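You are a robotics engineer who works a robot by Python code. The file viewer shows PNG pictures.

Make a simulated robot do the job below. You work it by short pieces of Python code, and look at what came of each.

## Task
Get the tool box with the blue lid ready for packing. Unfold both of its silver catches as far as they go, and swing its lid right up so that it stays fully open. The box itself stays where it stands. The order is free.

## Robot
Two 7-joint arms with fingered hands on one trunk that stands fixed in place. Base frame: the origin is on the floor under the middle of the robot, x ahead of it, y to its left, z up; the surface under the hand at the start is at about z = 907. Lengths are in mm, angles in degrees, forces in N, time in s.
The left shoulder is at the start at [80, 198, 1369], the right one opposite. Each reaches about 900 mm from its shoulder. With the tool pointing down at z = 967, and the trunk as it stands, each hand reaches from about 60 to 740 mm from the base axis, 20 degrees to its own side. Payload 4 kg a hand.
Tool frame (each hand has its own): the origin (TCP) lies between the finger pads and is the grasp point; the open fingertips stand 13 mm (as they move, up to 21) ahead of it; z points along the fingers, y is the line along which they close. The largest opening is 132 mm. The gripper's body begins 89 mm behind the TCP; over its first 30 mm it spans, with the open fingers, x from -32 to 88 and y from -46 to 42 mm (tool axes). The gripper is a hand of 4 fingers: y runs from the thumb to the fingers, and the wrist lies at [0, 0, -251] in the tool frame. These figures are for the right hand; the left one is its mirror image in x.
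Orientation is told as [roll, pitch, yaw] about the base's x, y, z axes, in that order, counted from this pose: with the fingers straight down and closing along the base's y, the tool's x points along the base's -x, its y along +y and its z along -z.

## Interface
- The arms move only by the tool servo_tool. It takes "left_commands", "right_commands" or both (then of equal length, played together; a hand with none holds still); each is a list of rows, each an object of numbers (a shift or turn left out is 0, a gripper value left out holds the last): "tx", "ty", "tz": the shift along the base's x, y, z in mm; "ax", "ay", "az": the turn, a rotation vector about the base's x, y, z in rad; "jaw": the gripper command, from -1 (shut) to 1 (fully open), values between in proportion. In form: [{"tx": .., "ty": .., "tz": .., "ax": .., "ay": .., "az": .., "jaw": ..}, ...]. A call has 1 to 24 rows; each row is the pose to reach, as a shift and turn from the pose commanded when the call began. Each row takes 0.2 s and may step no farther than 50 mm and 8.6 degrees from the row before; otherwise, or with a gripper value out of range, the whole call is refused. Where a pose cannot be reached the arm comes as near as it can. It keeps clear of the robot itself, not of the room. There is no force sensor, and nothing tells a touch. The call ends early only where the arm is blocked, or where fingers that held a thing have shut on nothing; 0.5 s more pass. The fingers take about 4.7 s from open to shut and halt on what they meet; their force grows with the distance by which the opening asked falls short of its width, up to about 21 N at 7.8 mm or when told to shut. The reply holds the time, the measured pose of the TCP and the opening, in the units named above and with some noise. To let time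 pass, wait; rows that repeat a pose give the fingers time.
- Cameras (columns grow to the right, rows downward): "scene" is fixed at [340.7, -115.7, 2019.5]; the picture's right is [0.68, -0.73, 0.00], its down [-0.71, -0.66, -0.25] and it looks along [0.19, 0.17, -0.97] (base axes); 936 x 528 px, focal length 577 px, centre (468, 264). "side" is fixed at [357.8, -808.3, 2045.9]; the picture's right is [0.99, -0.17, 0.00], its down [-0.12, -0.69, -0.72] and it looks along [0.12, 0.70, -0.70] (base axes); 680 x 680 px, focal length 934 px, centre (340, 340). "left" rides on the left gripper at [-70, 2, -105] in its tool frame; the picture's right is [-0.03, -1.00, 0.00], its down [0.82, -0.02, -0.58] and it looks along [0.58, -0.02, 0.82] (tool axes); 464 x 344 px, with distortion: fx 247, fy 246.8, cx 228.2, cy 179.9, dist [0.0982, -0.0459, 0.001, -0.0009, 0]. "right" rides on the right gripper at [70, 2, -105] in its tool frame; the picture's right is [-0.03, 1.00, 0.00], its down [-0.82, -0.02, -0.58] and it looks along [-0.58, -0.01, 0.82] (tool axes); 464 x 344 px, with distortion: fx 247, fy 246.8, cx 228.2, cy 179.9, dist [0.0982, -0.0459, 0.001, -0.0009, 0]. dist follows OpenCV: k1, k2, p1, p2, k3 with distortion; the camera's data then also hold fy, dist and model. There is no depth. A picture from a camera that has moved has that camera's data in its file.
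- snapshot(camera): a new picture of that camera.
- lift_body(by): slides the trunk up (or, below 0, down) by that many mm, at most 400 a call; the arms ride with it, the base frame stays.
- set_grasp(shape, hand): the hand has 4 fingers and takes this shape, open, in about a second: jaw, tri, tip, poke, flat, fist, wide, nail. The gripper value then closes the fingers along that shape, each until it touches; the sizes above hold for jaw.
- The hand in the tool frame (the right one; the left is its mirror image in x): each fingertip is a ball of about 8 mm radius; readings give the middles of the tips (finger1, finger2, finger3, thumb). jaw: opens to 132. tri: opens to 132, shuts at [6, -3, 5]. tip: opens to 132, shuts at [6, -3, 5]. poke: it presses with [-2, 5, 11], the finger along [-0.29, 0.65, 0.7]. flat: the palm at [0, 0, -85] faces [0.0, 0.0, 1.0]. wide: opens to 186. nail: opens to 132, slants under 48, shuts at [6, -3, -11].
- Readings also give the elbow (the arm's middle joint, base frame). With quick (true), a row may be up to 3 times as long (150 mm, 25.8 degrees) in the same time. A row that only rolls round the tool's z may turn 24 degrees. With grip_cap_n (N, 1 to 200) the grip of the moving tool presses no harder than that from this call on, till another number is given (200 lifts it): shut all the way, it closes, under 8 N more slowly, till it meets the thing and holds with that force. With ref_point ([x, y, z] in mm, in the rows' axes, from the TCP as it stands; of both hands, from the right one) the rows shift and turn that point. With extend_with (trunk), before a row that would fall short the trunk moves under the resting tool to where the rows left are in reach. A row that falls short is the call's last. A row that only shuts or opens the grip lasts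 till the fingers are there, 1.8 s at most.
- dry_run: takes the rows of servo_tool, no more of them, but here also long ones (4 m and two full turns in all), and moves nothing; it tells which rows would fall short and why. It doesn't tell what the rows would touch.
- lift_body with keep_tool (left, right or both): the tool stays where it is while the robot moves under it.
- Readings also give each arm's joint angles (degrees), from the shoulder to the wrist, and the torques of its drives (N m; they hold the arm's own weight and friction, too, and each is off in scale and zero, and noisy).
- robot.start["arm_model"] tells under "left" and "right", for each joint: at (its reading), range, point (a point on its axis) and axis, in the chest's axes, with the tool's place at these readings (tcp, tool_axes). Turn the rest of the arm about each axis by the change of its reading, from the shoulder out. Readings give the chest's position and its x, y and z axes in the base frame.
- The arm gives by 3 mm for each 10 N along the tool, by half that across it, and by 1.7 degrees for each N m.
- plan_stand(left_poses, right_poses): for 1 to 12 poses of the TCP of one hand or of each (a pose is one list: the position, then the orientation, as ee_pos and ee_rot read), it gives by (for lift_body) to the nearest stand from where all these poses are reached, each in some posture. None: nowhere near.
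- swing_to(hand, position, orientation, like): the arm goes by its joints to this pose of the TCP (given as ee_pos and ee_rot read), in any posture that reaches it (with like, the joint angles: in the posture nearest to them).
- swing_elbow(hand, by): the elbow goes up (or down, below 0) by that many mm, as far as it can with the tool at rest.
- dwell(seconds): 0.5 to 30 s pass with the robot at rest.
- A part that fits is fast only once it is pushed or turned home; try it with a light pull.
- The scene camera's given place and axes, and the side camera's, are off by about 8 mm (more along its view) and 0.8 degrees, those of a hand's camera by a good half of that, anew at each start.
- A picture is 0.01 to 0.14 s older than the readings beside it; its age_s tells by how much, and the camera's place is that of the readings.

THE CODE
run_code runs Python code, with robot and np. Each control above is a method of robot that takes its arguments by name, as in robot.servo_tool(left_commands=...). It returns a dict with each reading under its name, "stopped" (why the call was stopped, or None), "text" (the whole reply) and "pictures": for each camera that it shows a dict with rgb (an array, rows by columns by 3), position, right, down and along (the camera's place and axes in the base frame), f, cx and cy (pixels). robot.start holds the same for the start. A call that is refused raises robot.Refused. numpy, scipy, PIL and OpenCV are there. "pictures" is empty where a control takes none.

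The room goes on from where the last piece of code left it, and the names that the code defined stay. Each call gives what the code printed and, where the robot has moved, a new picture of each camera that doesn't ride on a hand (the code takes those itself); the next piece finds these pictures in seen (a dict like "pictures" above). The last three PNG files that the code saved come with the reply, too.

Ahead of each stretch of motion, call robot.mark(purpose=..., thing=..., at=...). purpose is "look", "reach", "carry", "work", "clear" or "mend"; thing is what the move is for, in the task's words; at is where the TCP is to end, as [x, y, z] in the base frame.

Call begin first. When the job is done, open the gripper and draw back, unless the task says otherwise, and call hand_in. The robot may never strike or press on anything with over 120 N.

Request:
begin()

```text
The code runs in /workdir/runs/start0.
time_s: 0.0
left_ee_pos: [681.8, 197.6, 1102.5]
left_ee_rot: [0.0, 0.0, 0.0]
left_width: 132.1
left_shape: jaw
left_fingertips: [[-19.0, 74.4, 4.9], [17.7, 73.2, 4.7], [17.9, -74.4, 4.5], [-18.4, -74.2, 5.5]]
left_joint angles: [0.0, 57.0, 10.6, 50.1, 108.0, 161.5, -162.0]
left_joint torques: [0.33, 18.41, 12.29, 6.82, 0.03, -0.04, -0.23]
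left_elbow: [389.1, 196.2, 1247.7]
right_ee_pos: [683.3, -196.9, 1103.8]
right_ee_rot: [0.0, 0.0, 0.0]
right_width: 131.9
right_shape: jaw
right_fingertips: [[18.4, 73.6, 5.8], [-18.1, 73.2, 5.0], [-18.3, -73.6, 5.5], [18.1, -73.4, 5.5]]
right_joint angles: [0.0, 58.6, 6.8, 52.9, 105.8, 163.9, 15.8]
right_joint torques: [-0.37, 20.93, 11.03, 4.38, 0.02, -0.25, 0.09]
right_elbow: [389.1, -197.7, 1243.8]
trunk travel left (down, up): [-778.0, 62.0]
chest position: [7.0, 1.0, 1368.3]
chest axes: [[1.0, 0.0, -0.0041], [0.0, 1.0, 0.0], [0.0041, 0.0, 1.0]]
at 0 s; pictures: scene, side
```

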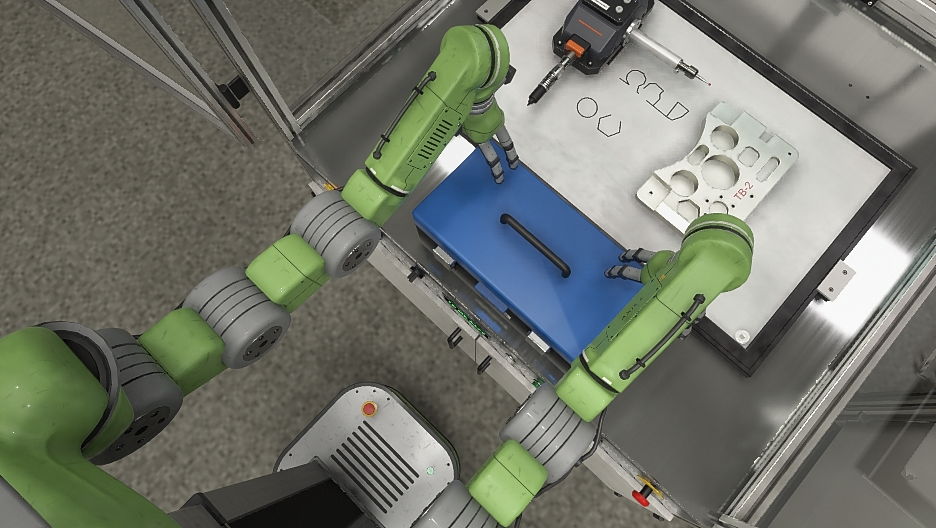

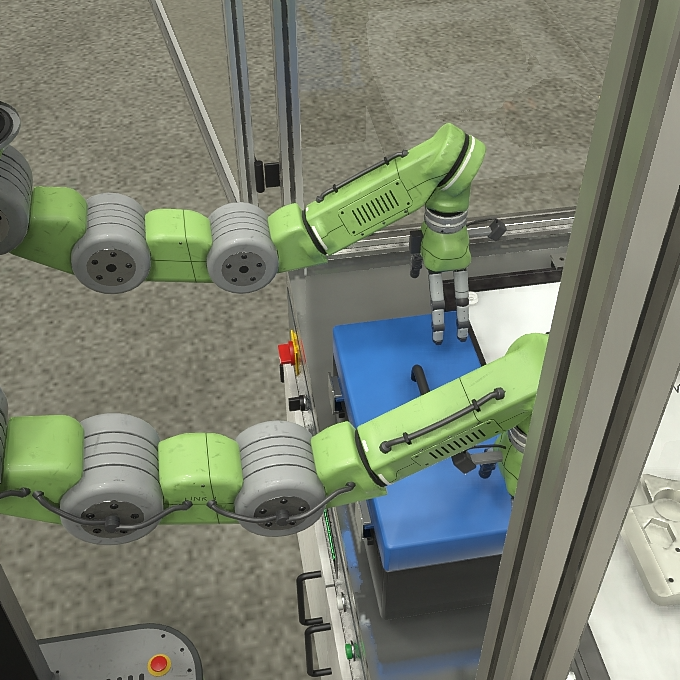

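```python
from PIL import Image
import cv2, json
print(robot.start.keys())
S=robot.start['pictures']
for k,v in S.items():
    print(k,{a:b for a,b in v.items() if a!='rgb'})
def crop(p,box,s,name):
    im=Image.fromarray(p['rgb']).crop(box); im=im.resize((int(im.width*s),int(im.height*s)),Image.BICUBIC); im.save(name)
crop(S['scene'],(380,120,680,420),4,'a.png')
crop(S['side'],(270,290,540,660),3.5,'b.png')
L=robot.snapshot(camera='left');R=robot.snapshot(camera='right')
print(L.keys(), L['text'])
Lp=L['pictures']['left'];Rp=R['pictures']['right']
Image.fromarray(np.hstack([Lp['rgb'],Rp['rgb']])).resize((1856,688),Image.BICUBIC).save('c.png')
print({a:b for a,b in Lp.items() if a!='rgb'})
print({a:b for a,b in Rp.items() if a!='rgb'})
print(robot.start['arm_model'])
```

```text
dict_keys(['stopped', 'text', 'time_s', 'left_ee_pos', 'left_ee_rot', 'left_width', 'left_shape', 'left_fingertips', 'left_joint angles', 'left_joint torques', 'left_elbow', 'right_ee_pos', 'right_ee_rot', 'right_width', 'right_shape', 'right_fingertips', 'right_joint angles', 'right_joint torques', 'right_elbow', 'trunk travel left (down, up)', 'chest position', 'chest axes', 'pictures', 'arm_model'])
scene {'position': array([ 340.7, -115.7, 2019.5]), 'right': array([ 0.6828, -0.7306,  0.    ]), 'down': array([-0.7065, -0.6603, -0.2546]), 'along': array([ 0.186 ,  0.1738, -0.9671]), 'f': 577.1, 'cx': 468.0, 'cy': 264.0, 'age_s': 0.044}
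right {'position': array([ 612.5, -195.7, 1207.9]), 'right': array([0.0262, 0.9997, 0.    ]), 'down': array([ 0.8156, -0.0214,  0.5781]), 'along': array([ 0.578 , -0.0151, -0.8159]), 'f': 247.0, 'cx': 228.2, 'cy': 179.9, 'fy': 246.8, 'dist': array([ 0.0982, -0.0459,  0.001 , -0.0009,  0.    ]), 'model': 'radial', 'age_s': 0.04}
left {'position': array([ 751.3,  198.4, 1206.5]), 'right': array([ 0.0244, -0.9997, -0.0017]), 'down': array([-0.8167, -0.0208,  0.5767]), 'along': array([-0.5766, -0.0127, -0.8169]), 'f': 247.0, 'cx': 228.2, 'cy': 179.9, 'fy': 246.8, 'dist': array([ 0.0982, -0.0459,  0.001 , -0.0009,  0.    ]), 'model': 'radial', 'age_s': 0.023}
side {'position': array([ 357.8, -808.3, 2045.9]), 'right': array([ 0.9852, -0.1716,  0.    ]), 'down': array([-0.12  , -0.6886, -0.7151]), 'along': array([ 0.1227,  0.7045, -0.699 ]), 'f': 934.1, 'cx': 340.0, 'cy': 340.0, 'age_s': 0.087}
dict_keys(['stopped', 'text', 'taken', 'pictures']) taken
{'position': array([ 751.3,  198.4, 1206.5]), 'right': array([ 0.0244, -0.9997, -0.0017]), 'down': array([-0.8167, -0.0208,  0.5767]), 'along': array([-0.5766, -0.0127, -0.8169]), 'f': 247.0, 'cx': 228.2, 'cy': 179.9, 'fy': 246.8, 'dist': array([ 0.0982, -0.0459,  0.001 , -0.0009,  0.    ]), 'model': 'radial', 'age_s': 0.023}
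{'position': array([ 612.5, -195.7, 1207.9]), 'right': array([0.0262, 0.9997, 0.    ]), 'down': array([ 0.8156, -0.0214,  0.5781]), 'along': array([ 0.578 , -0.0151, -0.8159]), 'f': 247.0, 'cx': 228.2, 'cy': 179.9, 'fy': 246.8, 'dist': array([ 0.0982, -0.0459,  0.001 , -0.0009,  0.    ]), 'model': 'radial', 'age_s': 0.04}
{'left': {'at': [-0.01, 56.96, 10.61, 50.11, 108.03, 161.53, -161.96], 'range': [[-107.0, 107.0], [-66.0, 124.0], [-26.0, 95.0], [2.0, 147.0], [-164.0, 164.0], [-164.0, 164.0], [-172.0, 172.0]], 'point': [[73.9, 197.5, 100.5], [74.4, 197.5, 0.5], [215.5, 197.5, -90.5], [384.6, 197.5, -120.6], [487.8, 197.5, -106.7], [671.1, 197.5, -9.6], [671.7, 197.4, -79.6]], 'axis': [[-0.0041, 0.0, 1.0], [-0.0001, -1.0, 0.0], [-0.0001, -1.0, 0.0], [-0.0001, -1.0, 0.0], [-0.8836, 0.0001, -0.4682], [-0.8275, 0.2682, 0.4934], [-0.0081, 0.0004, 1.0]], 'slides': [False, False, False, False, False, False, False], 'tcp': [673.1, 197.4, -260.9], 'tool_axes': [[-1.0, -0.0003, -0.0081], [-0.0003, 1.0, -0.0004], [0.0081, -0.0004, -1.0]]}, 'right': {'at': [0.0, 58.64, 6.76, 52.86, 105.82, 163.89, 15.83], 'range': [[-107.0, 107.0], [-66.0, 124.0], [-26.0, 95.0], [2.0, 147.0], [-164.0, 164.0], [-164.0, 164.0], [-172.0, 172.0]], 'point': [[73.9, -197.5, 100.5], [74.4, -197.5, 0.5], [218.1, -197.5, -86.3], [386.0, -197.5, -122.8], [489.0, -197.5, -107.9], [671.3, -197.5, -8.8], [671.9, -197.5, -78.8]], 'axis': [[0.0041, 0.0, -1.0], [0.0, -1.0, 0.0], [0.0, -1.0, 0.0], [0.0, -1.0, 0.0], [0.8788, 0.0, 0.4772], [0.8371, 0.2361, -0.4935], [0.008, 0.0003, -1.0]], 'slides': [False, False, False, False, False, False, False], 'tcp': [673.3, -197.4, -260.2], 'tool_axes': [[-1.0, 0.0003, -0.0079], [0.0003, 1.0, 0.0003], [0.008, 0.0003, -1.0]]}}
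at 0 s; pictures: a.png, b.png, c.png
```

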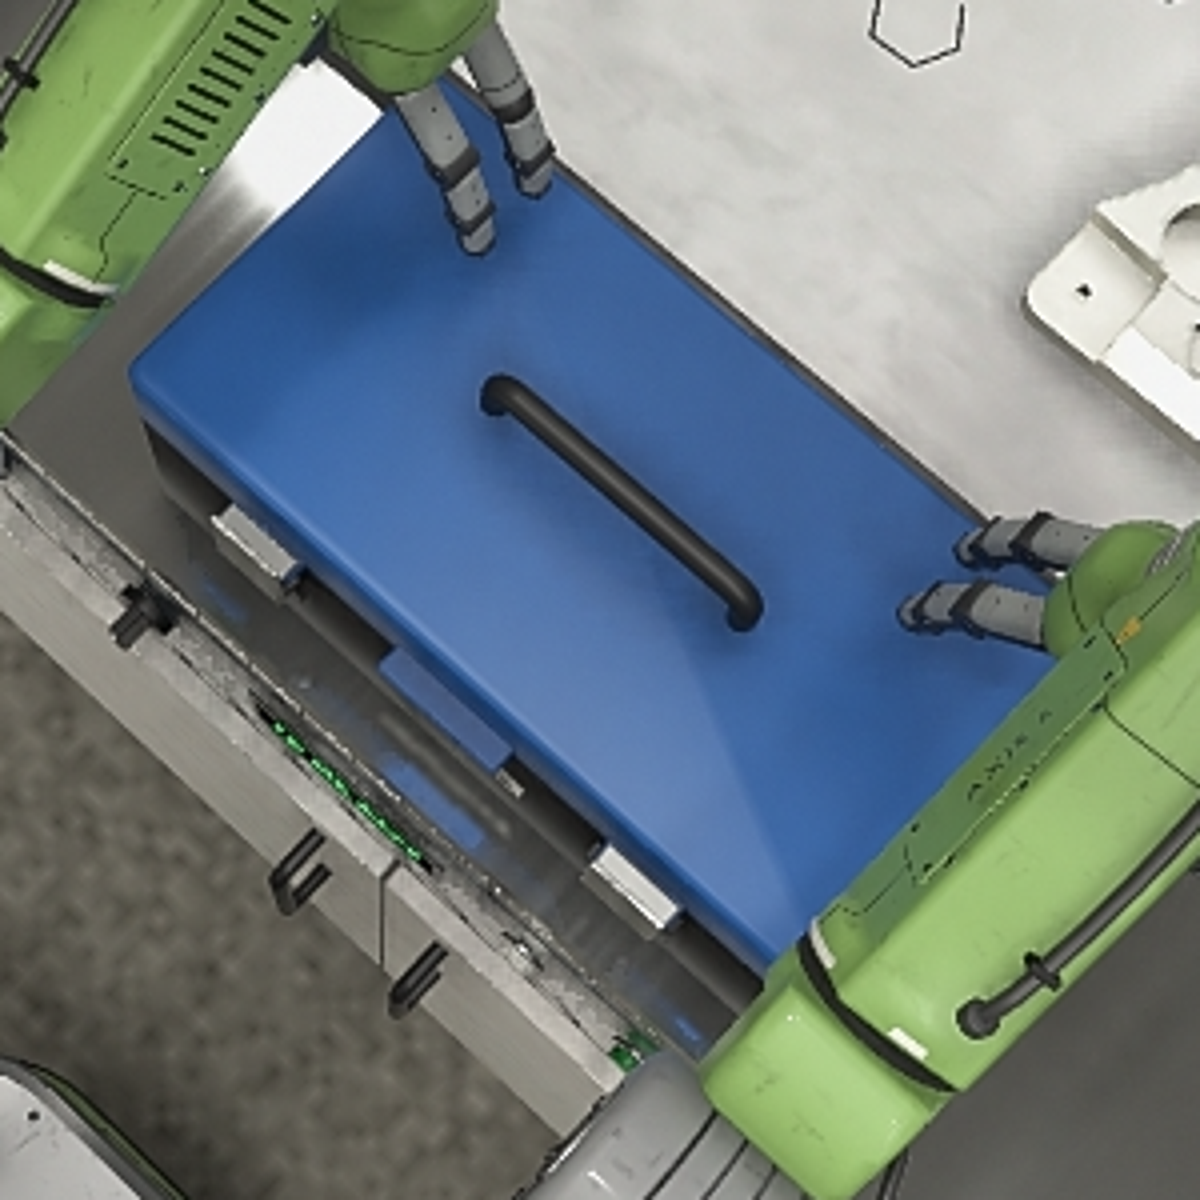

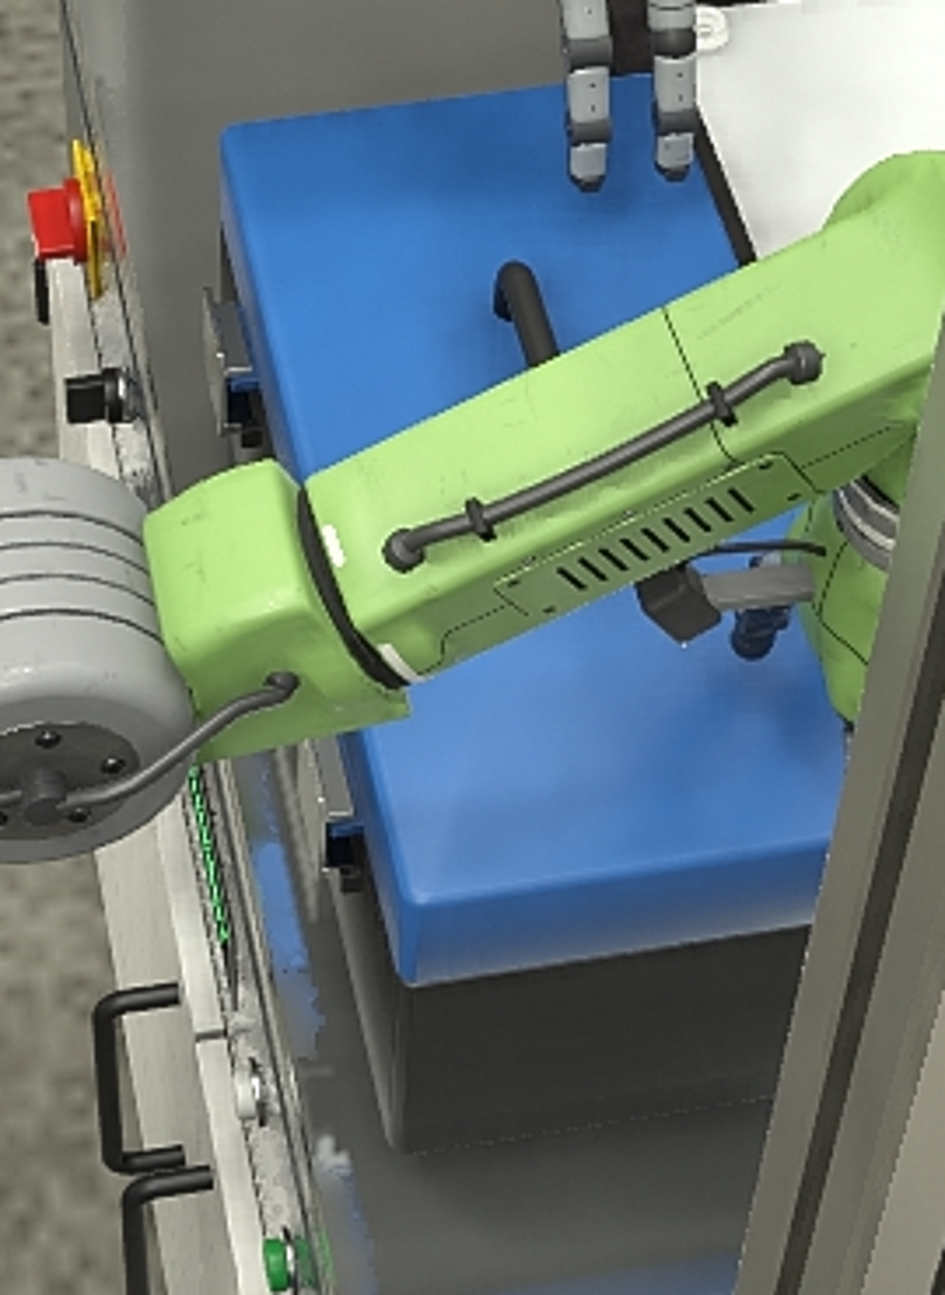

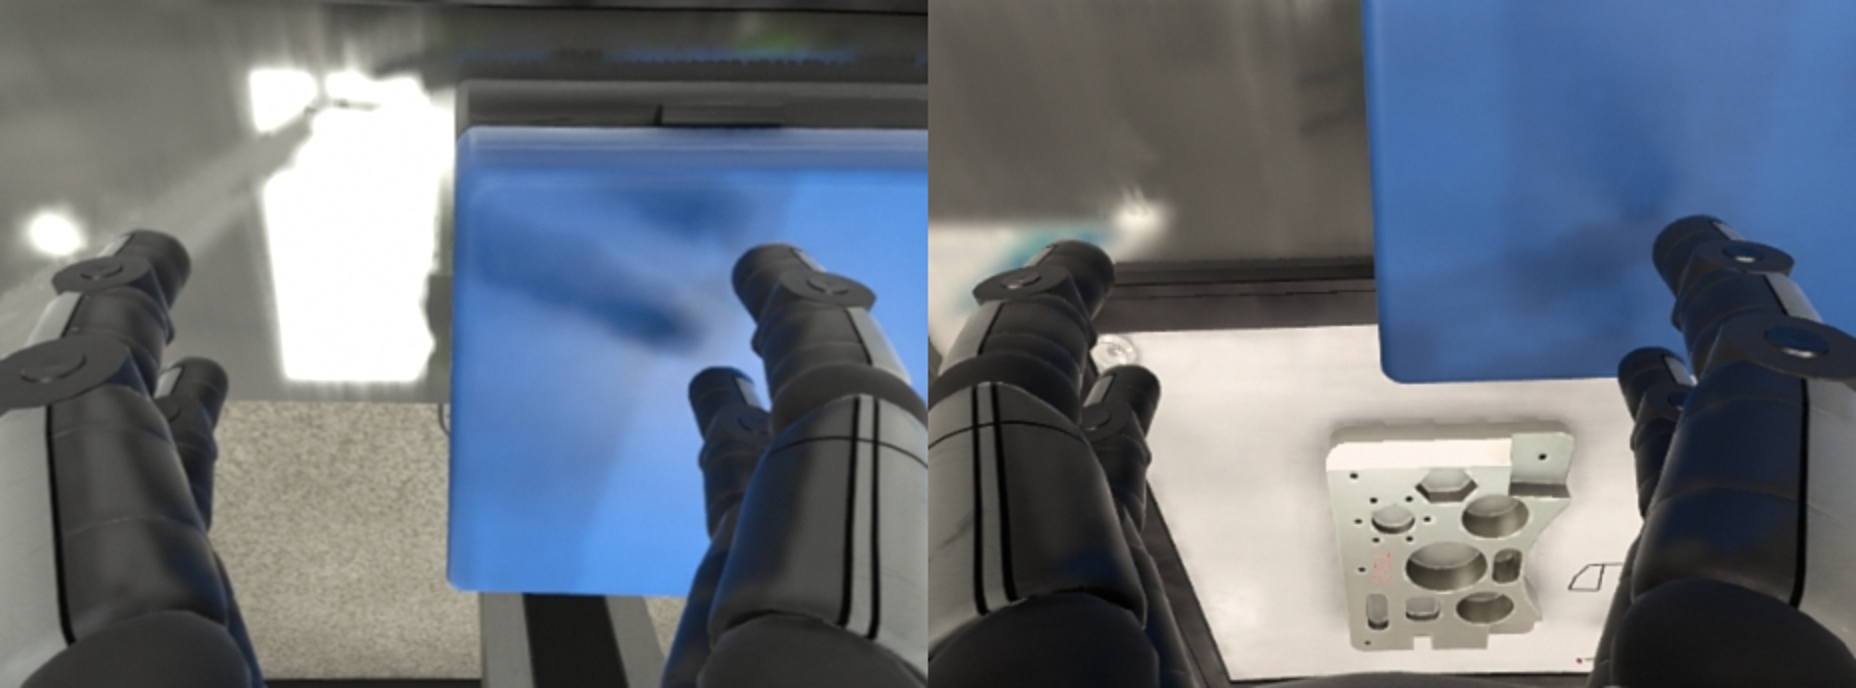

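```python
def ray(p,u,v):
    if 'dist' in p:
        K=np.array([[p['f'],0,p['cx']],[0,p['fy'],p['cy']],[0,0,1]])
        x,y=cv2.undistortPoints(np.array([[[u,v]]],float),K,np.array(p['dist']))[0,0]
    else: x,y=(u-p['cx'])/p['f'],(v-p['cy'])/p['f']
    d=x*p['right']+y*p['down']+p['along']; return np.array(p['position']),d/np.linalg.norm(d)
def atz(p,u,v,z,ax=2):
    o,d=ray(p,u,v); return o+d*(z-o[ax])/d[ax]
def tri(*obs):
    A=np.zeros((3,3));b=np.zeros(3);rs=[]
    for p,u,v in obs:
        o,d=ray(p,u,v);M=np.eye(3)-np.outer(d,d);A+=M;b+=M@o;rs.append((o,M))
    X=np.linalg.solve(A,b); return X.round(1),[round(float(np.linalg.norm(M@(X-o))),1) for o,M in rs]
def proj(p,X):
    d=np.array(X,float)-p['position'];x,y,z=d@p['right'],d@p['down'],d@p['along']
    if 'dist' in p:
        K=np.array([[p['f'],0,p['cx']],[0,p['fy'],p['cy']],[0,0,1]])
        return cv2.projectPoints(np.array([[x,y,z]]),np.zeros(3),np.zeros(3),K,np.array(p['dist']))[0][0,0]
    return np.array([p['cx']+p['f']*x/z,p['cy']+p['f']*y/z])
def avg(cam,n=8):
    ps=[robot.snapshot(camera=cam)['pictures'][cam] for i in range(n)]
    p=dict(ps[-1]);p['rgb']=np.mean([q['rgb'] for q in ps],0).astype(np.uint8);return p
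sc=avg('scene');sd=avg('side')
def crops(lst,name):
    ims=[]
    for p,box,s in lst:
        im=Image.fromarray(p['rgb']).crop(box); ims.append(im.resize((int(im.width*s),int(im.height*s)),Image.BICUBIC))
    W=sum(i.width for i in ims);H=max(i.height for i in ims);o=Image.new('RGB',(W,H));x=0
    for i in ims:o.paste(i,(x,0));x+=i.width
    o.save(name)
crops([(sc,(420,230,470,280),16),(sc,(515,318,565,368),16)],'a.png')
crops([(sd,(315,360,365,430),14),(sd,(345,490,395,560),14)],'b.png')
print('FL top',tri((sc,380+133/4,120+372/4),(sd,270+224/3.5,290+130/3.5)))
print('FL top w left',tri((sc,380+133/4,120+372/4),(sd,270+224/3.5,290+130/3.5),(Lp,449/2,588/2)))
print('handle L',tri((sc,380+500/4,120+385/4),(sd,270+514/3.5,290+270/3.5)))
for z in (1030,1040,1050,1060):
    print(z,atz(sc,380+133/4,120+372/4,z),atz(sd,270+224/3.5,290+130/3.5,z),atz(Lp,449/2,588/2,z),atz(sd,270+412/3.5,290+900/3.5,z),atz(Rp,(1385-928)/2,382/2,z))
print(atz(sd,270+400/3.5,290+1153/3.5,907))
for n,(a,b) in {'tips':((477,243),(587,178)),'tips2':((535,185),(674,168))}.items():
    print(tri((sc,380+a[0]/4,120+a[1]/4),(sd,270+b[0]/3.5,290+b[1]/3.5)))
```

```text
FL top (array([ 520.8,  179.8, 1093.6]), [0.1, 0.1])
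FL top w left (array([ 524.5,  193.1, 1074.8]), [6.9, 4.4, 3.7])
handle L (array([ 616.3,   57.8, 1115.9]), [0.3, 0.3])
1030 [ 533.08740583  200.0948777  1030.        ] [ 531.78068863  245.81367066 1030.        ] [ 450.27110987  195.97863207 1030.        ] [ 531.24387928 -165.01495365 1030.        ] [ 750.94073393 -199.04366529 1030.        ]
1040 [ 531.14311674  196.9034186  1040.        ] [ 530.06811171  235.43751483 1040.        ] [ 467.32657107  196.11582006 1040.        ] [ 529.53658644 -171.34712262 1040.        ] [ 743.15879273 -198.85571333 1040.        ]
1050 [ 529.19882764  193.71195951 1050.        ] [ 528.3555348  225.061359  1050.       ] [ 484.38203227  196.25300804 1050.        ] [ 527.8292936 -177.6792916 1050.       ] [ 735.37685154 -198.66776137 1050.        ]
1060 [ 527.25453855  190.52050041 1060.        ] [ 526.64295789  214.68520318 1060.        ] [ 501.43749346  196.39019603 1060.        ] [ 526.12200077 -184.01146058 1060.        ] [ 727.59491034 -198.47980942 1060.        ]
[ 524.36074431 -196.5371764   907.        ]
(array([ 658.9,  108.6, 1110.4]), [0.6, 0.6])
(array([ 695.6,  108.5, 1110. ]), [0.7, 0.7])
at 0 s; pictures: a.png, b.png
```

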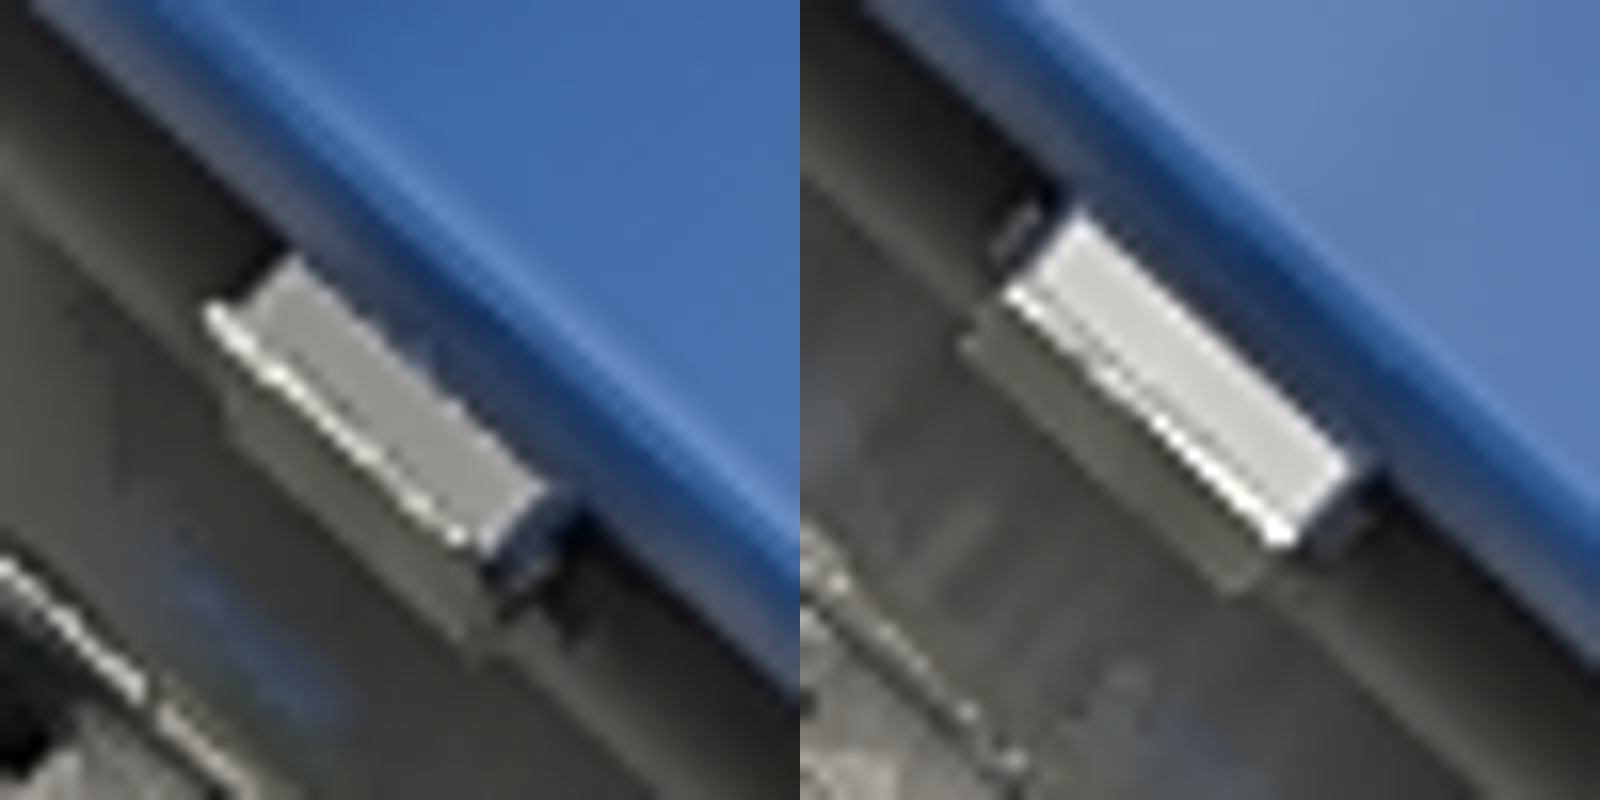

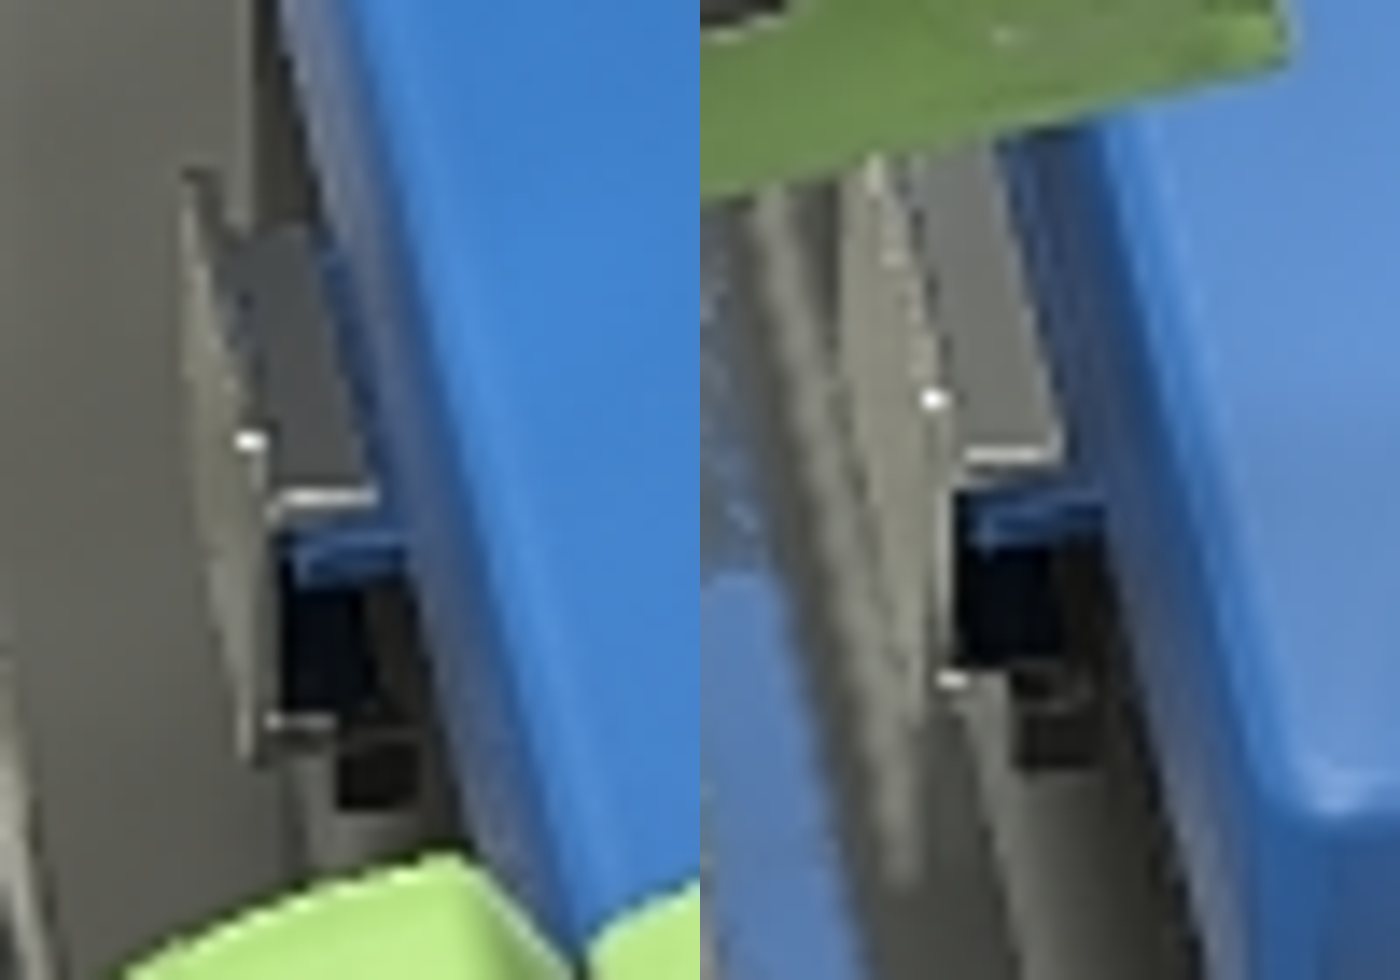

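```python
from scipy.spatial.transform import Rotation as Rot
from scipy.optimize import least_squares
Lp=avg('left');Rp=avg('right')
off=np.array([5,14.7,-12.7])
def T(a,b): 
    X,e=tri((sc,*a),(sd,*b)); return (X+off).round(1),e
print('Lcatch lip left',T((433.1,249.3),(328.6,372.7)))
print('Lcatch lip right',T((448.9,263.8),(332.9,391.4)))
print('Lcatch hook in right',T((420+550/16,230+487/16),(315+375/14,360+488/14)))
print('Lcatch hook in left',T((420+295/16,230+255/16),(315+305/14,360+225/14)))
print('Lcatch bottom right',T((420+475/16,230+655/16),(315+248/14,360+760/14)))
print('Rcatch lip right',T((545,351.6),(361.6,518.6)))
print('Rcatch hook in right',T((515+555/16,318+462/16),(345+360/14,490+445/14)))
print('Rcatch bottom right',T((515+435/16,318+595/16),(345+235/14,490+715/14)))
for z in (1050,1060):
    print('tab',atz(sc,380+379/4,120+667/4,z)+off,atz(sc,380+492/4,120+772/4,z)+off,atz(sc,380+513/4,120+752/4,z)+off)
print('R lip left',atz(sc,528.1,336.3,1065)+off)
crops([(Lp,(200,20,464,120),6)],'a.png')
crops([(sc,(480,140,540,200),10),(sc,(595,235,655,295),10),(sd,(420,300,480,360),10)],'b.png')
crops([(sc,(465,270,525,330),14),(sd,(370,530,520,630),6)],'c.png')
```

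```text
Lcatch lip left (array([ 507.5,  132.7, 1050.5]), [0.2, 0.2])
Lcatch lip right (array([ 507.4,   94.9, 1051. ]), [0.1, 0.1])
Lcatch hook in right (array([ 519.9,   93.9, 1042.3]), [0.1, 0.1])
Lcatch hook in left (array([ 519.6,  132.3, 1041.7]), [0.3, 0.3])
Lcatch bottom right (array([ 506.9,   94.8, 1001.8]), [0.2, 0.2])
Rcatch lip right (array([ 507.3, -123.8, 1049.2]), [0.2, 0.2])
Rcatch hook in right (array([ 519.5, -124.5, 1040.6]), [0.6, 0.6])
Rcatch bottom right (array([ 507.7, -125.4, 1001.2]), [0.1, 0.1])
tab [ 510.53679987   37.1366652  1037.3       ] [ 509.86933755  -29.00092862 1037.3       ] [ 522.35645426  -29.74955284 1037.3       ]
tab [ 508.83657501   35.71184143 1047.3       ] [ 508.17599729  -29.74356989 1047.3       ] [ 520.53431446  -30.48447236 1047.3       ]
R lip left [ 506.786797    -86.67684581 1052.3       ]
at 0 s; pictures: a.png, b.png, c.png
```

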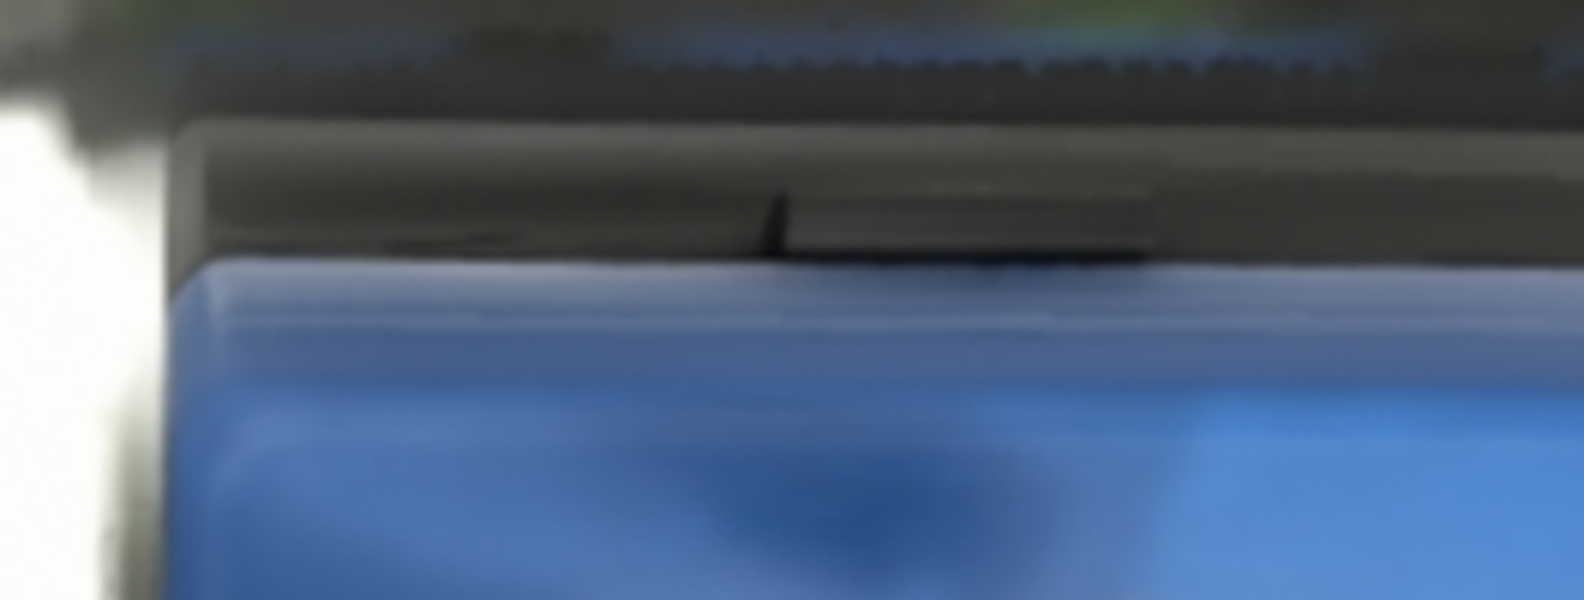

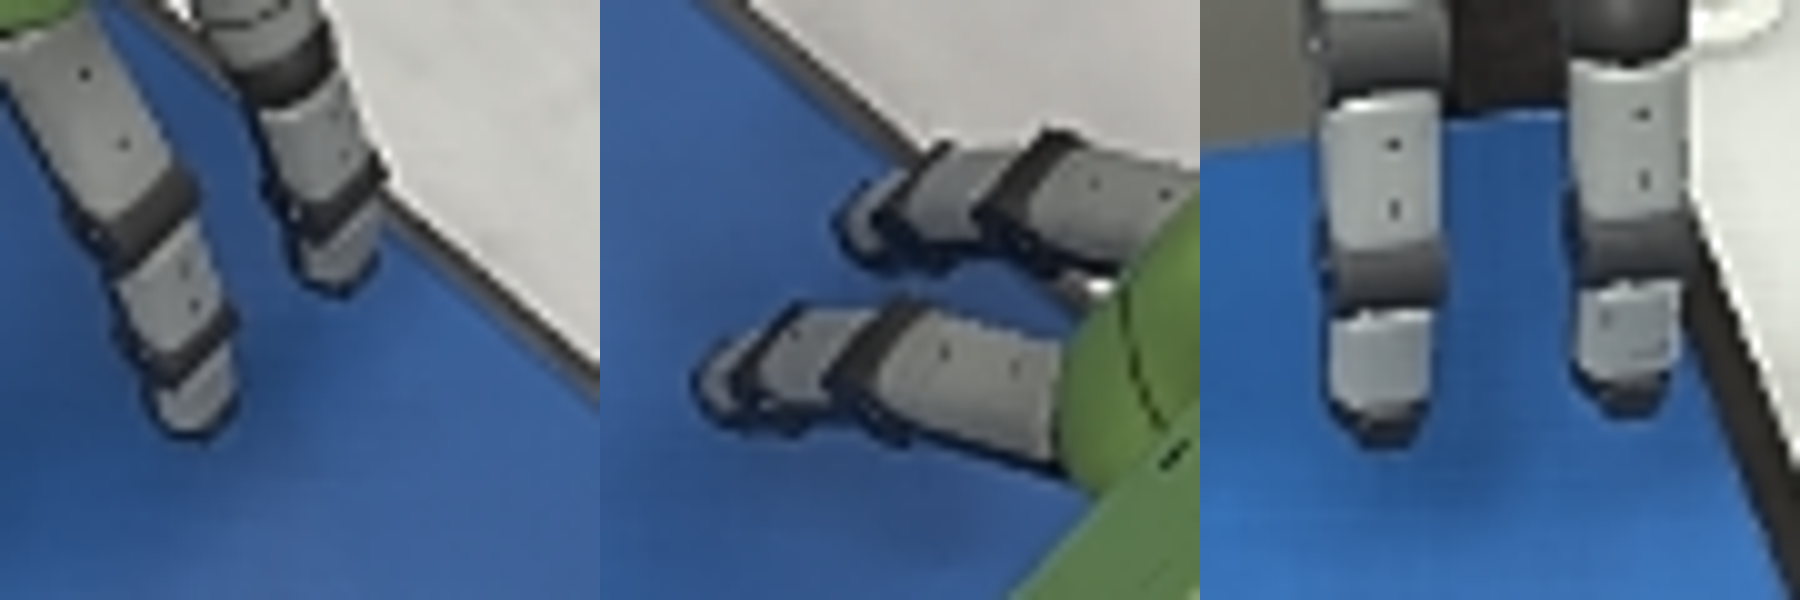

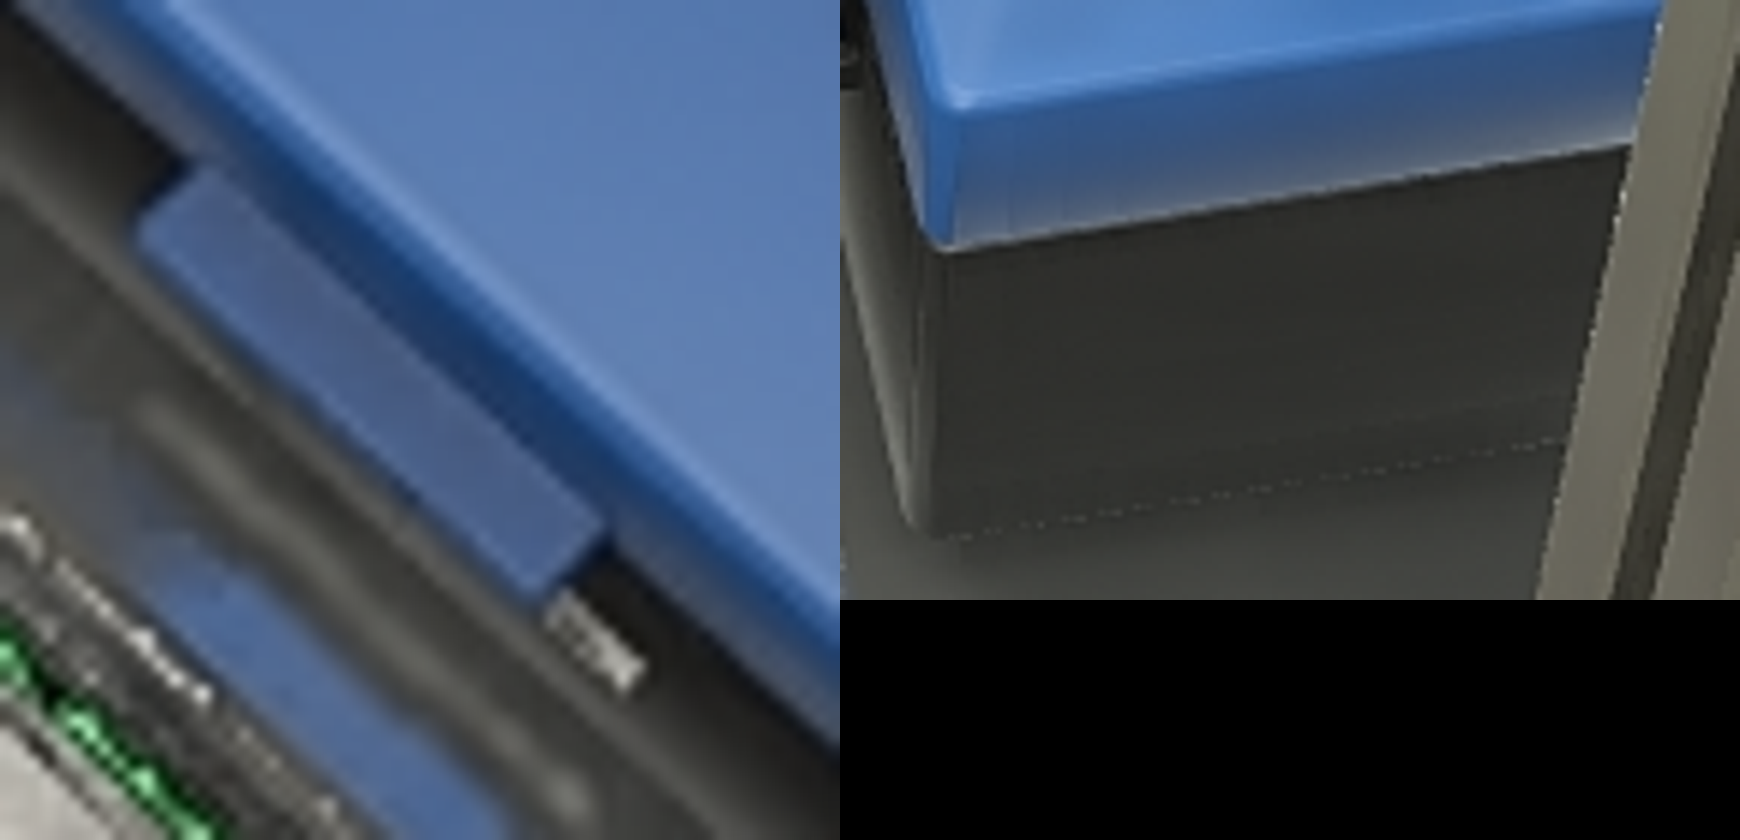

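```python
R0=np.diag([-1.,1,-1])
def ori(p,yaw=90,az=0): return Rot.from_euler('z',az,degrees=True).as_matrix()@Rot.from_euler('y',-p,degrees=True).as_matrix()@Rot.from_euler('z',yaw,degrees=True).as_matrix()@R0
cmd={'left':(np.array([682,197.5,1103.]),R0.copy()),'right':(np.array([682.5,-197.3,1103.5]),R0.copy())}
def jw(w): return -1+2*w/132
def rows(h,path):
    p0,Rc=cmd[h];out=[]
    for p,Rm,w in path:
        d=np.array(p)-p0;rv=Rot.from_matrix(Rm@Rc.T).as_rotvec()
        r=dict(tx=d[0],ty=d[1],tz=d[2],ax=rv[0],ay=rv[1],az=rv[2])
        if w is not None:r['jaw']=jw(w)
        out.append({k:float(v) for k,v in r.items()})
    return out
def dry(**kw):
    r=robot.dry_run(**{h+'_commands':rows(h,p) for h,p in kw.items()});print(r['text']);return r
def go(extra={},**kw):
    global last
    r=robot.servo_tool(**{h+'_commands':rows(h,p) for h,p in kw.items()},**extra)
    for h,p in kw.items(): cmd[h]=(np.array(p[-1][0],float),p[-1][1])
    print(r['text']);last=r;return r
def meas(r,h):
    return np.array(r[h+'_ee_pos']),Rot.from_euler('xyz',r[h+'_ee_rot'],degrees=True).as_matrix()@R0
def tips(r,h):
    p,Rm=meas(r,h);return (p+np.array(r[h+'_fingertips'])@Rm.T).round(1)
def thumb(h,w): return np.array([18 if h=='right' else -18,-(w/2+8),5.])
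def tcp_for(h,ball,Rm,w): return np.array(ball,float)-Rm@thumb(h,w)
def sm(t): return t*t*(3-2*t)
W=30
def way_in(h,y,n=20):
    p0=cmd[h][0];p1=tcp_for(h,(500,y,1080),ori(25),W);P=[]
    c1=p0+np.array([-40,0,45]);c2=p1+np.array([15,0,75])
    for i in range(1,n+1):
        s=sm(i/n)
        p=(1-s)**3*p0+3*s*(1-s)**2*c1+3*s*s*(1-s)*c2+s**3*p1
        P.append((p,ori(25*s,90*s),132+(W-132)*min(1,i/(n-2))))
    return P
PL=way_in('left',112);PR=way_in('right',-107)
for p,Rm,w in PR[::2]: print(p.round(),[(p+Rm@np.array([a,b*(w/2+8),5])).round() for a in(18,-18) for b in (1,-1)])
dry(left=PL,right=PR)
dry(right=PR[1::2]+[(tcp_for('right',b,ori(p),W),ori(p),W) for b,p in [((514,-107,1051),25),((481,-107,1043),25),((461,-107,1012),30),((468,-107,976),40),((498,-107,956),45)]]+[((470,-60,1030),ori(70),70),((510,0,1062),ori(90),70),((560,0,1150),ori(60),70),((670,0,1220),ori(35),70),((780,0,1200),ori(25),70)])
print('table edge',atz(sc,380+300/4,120+690/4,920)+off,atz(Lp,330/2,402/2,907))
```

```text
[ 682. -197. 1104.] [array([ 663., -126., 1099.]), array([ 664., -269., 1099.]), array([ 699., -126., 1100.]), array([ 700., -268., 1100.])]
[ 674. -196. 1111.] [array([ 650., -133., 1106.]), array([ 663., -263., 1106.]), array([ 686., -129., 1107.]), array([ 698., -260., 1107.])]
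[ 657. -190. 1121.] [array([ 625., -137., 1114.]), array([ 654., -253., 1116.]), array([ 660., -128., 1116.]), array([ 689., -244., 1118.])]
[ 628. -176. 1130.] [array([ 589., -135., 1121.]), array([ 635., -233., 1126.]), array([ 622., -120., 1125.]), array([ 668., -218., 1130.])]
[ 590. -155. 1135.] [array([ 548., -128., 1122.]), array([ 607., -204., 1133.]), array([ 576., -106., 1127.]), array([ 635., -182., 1138.])]
[ 551. -131. 1132.] [array([ 509., -119., 1116.]), array([ 574., -172., 1132.]), array([ 530.,  -90., 1121.]), array([ 595., -143., 1138.])]
[ 516. -110. 1121.] [array([ 479., -110., 1103.]), array([ 543., -142., 1124.]), array([ 493.,  -78., 1108.]), array([ 557., -110., 1129.])]
[ 493.  -96. 1105.] [array([ 462., -106., 1087.]), array([ 519., -121., 1109.]), array([ 470.,  -71., 1090.]), array([ 527.,  -86., 1112.])]
[ 481.  -90. 1088.] [array([ 458., -106., 1072.]), array([ 505., -111., 1093.]), array([ 461.,  -70., 1073.]), array([ 508.,  -75., 1094.])]
[ 477.  -89. 1076.] [array([ 458., -107., 1062.]), array([ 500., -107., 1081.]), array([ 459.,  -71., 1062.]), array([ 501.,  -71., 1082.])]
every row is in reach
left fingertips at the last pose, as now bent (base frame): [[409.0, 112.0, 1040.0], [409.0, 76.0, 1040.0], [543.0, 76.0, 1102.0], [543.0, 112.0, 1102.0]]
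right fingertips at the last pose, as now bent (base frame): [[409.0, -107.0, 1040.0], [409.0, -71.0, 1040.0], [543.0, -71.0, 1103.0], [543.0, -107.0, 1103.0]]
every row is in reach
right fingertips at the last pose, as now bent (base frame): [[712.0, -18.0, 1165.0], [712.0, 18.0, 1165.0], [846.0, 18.0, 1228.0], [846.0, -18.0, 1228.0]]
table edge [498.0298993   75.93147864 907.3       ] [496.87607339 291.80441088 907.        ]
at 0 s; pictures: scene, side
```

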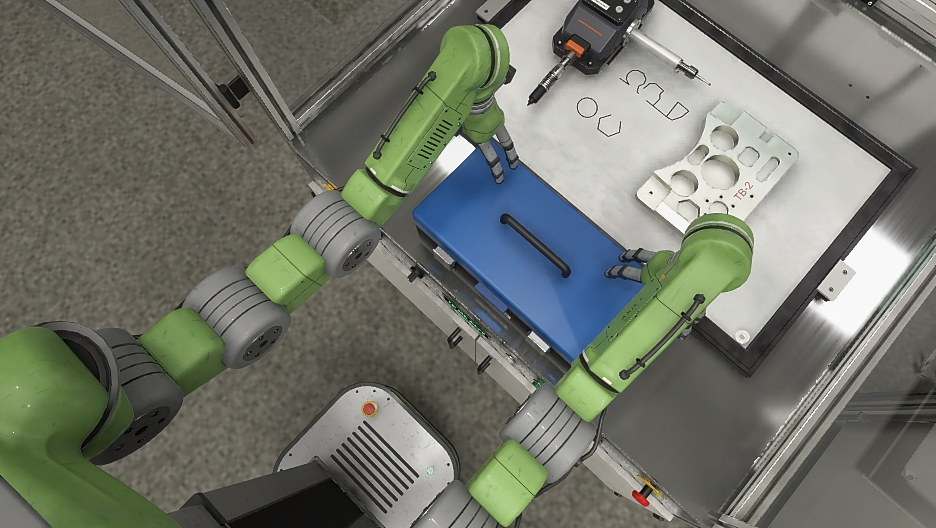

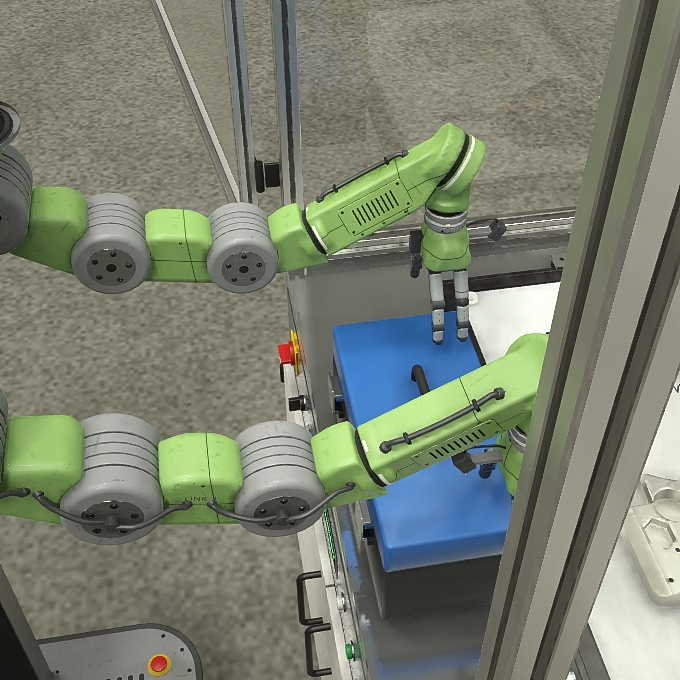

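```python
robot.mark(purpose='reach',thing='silver catches of the tool box',at=[float(v) for v in PR[-1][0]])
r1=go(left=PL,right=PR)
print(tips(r1,'left'),tips(r1,'right'),cmd)
L1=avg('left',4);R1=avg('right',4);sc1=avg('scene',4);sd1=avg('side',4)
crops([(L1,(0,0,464,344),3)],'a.png');crops([(R1,(0,0,464,344),3)],'b.png')
```

```text
time_s: 5.2
left_ee_pos: [474.0, 93.6, 1074.9]
left_ee_rot: [-25.3, -0.2, 89.8]
left_width: 30.1
left_shape: jaw
left_fingertips: [[-18.6, 23.5, 5.2], [17.2, 23.3, 5.9], [17.4, -23.0, 4.8], [-18.1, -23.0, 5.7]]
left_joint angles: [-20.0, -27.3, 68.8, 93.0, 114.9, 142.8, -41.1]
left_joint torques: [0.47, 7.32, 10.73, 5.99, -0.18, -0.43, -0.3]
left_elbow: [137.0, 177.8, 1116.9]
right_ee_pos: [473.9, -89.0, 1074.7]
right_ee_rot: [-24.9, 0.0, 89.9]
right_width: 29.2
right_shape: jaw
right_fingertips: [[17.9, 23.2, 4.7], [-17.7, 23.7, 5.2], [-17.8, -23.0, 4.6], [17.9, -22.2, 5.1]]
right_joint angles: [-20.9, -35.8, 81.3, 83.9, 121.3, 133.9, -32.9]
right_joint torques: [-0.65, 6.26, 10.61, 4.04, -0.18, -0.58, 0.08]
right_elbow: [123.8, -181.6, 1137.2]
left joints allow a turn about the tool's z of: [140.0, -230.0]
right joints allow a turn about the tool's z of: [230.0, -140.0]
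trunk travel left (down, up): [-778.0, 62.0]
chest position: [1.9, 0.0, 1366.1]
chest axes: [[1.0, 0.0, -0.0012], [0.0, 1.0, 0.0], [0.0012, 0.0, 1.0]]
[[ 455.   112.3 1060.2]
 [ 455.4   76.5 1059.5]
 [ 496.8   76.1 1080.3]
 [ 497.3  111.6 1079.6]] [[ 454.8 -106.9 1060.7]
 [ 454.6  -71.3 1060. ]
 [ 496.7  -71.2 1080.2]
 [ 496.2 -106.9 1079.4]] {'left': (array([ 477.04182959,   94.        , 1074.81131892]), array([[-2.01240755e-16, -9.06307787e-01,  4.22618262e-01],
       [-1.00000000e+00,  2.22044605e-16,  0.00000000e+00],
       [-9.38401050e-17, -4.22618262e-01, -9.06307787e-01]])), 'right': (array([ 477.04182959,  -89.        , 1074.81131892]), array([[-2.01240755e-16, -9.06307787e-01,  4.22618262e-01],
       [-1.00000000e+00,  2.22044605e-16,  0.00000000e+00],
       [-9.38401050e-17, -4.22618262e-01, -9.06307787e-01]]))}
at 5 s; pictures: scene, side, a.png, b.png
```

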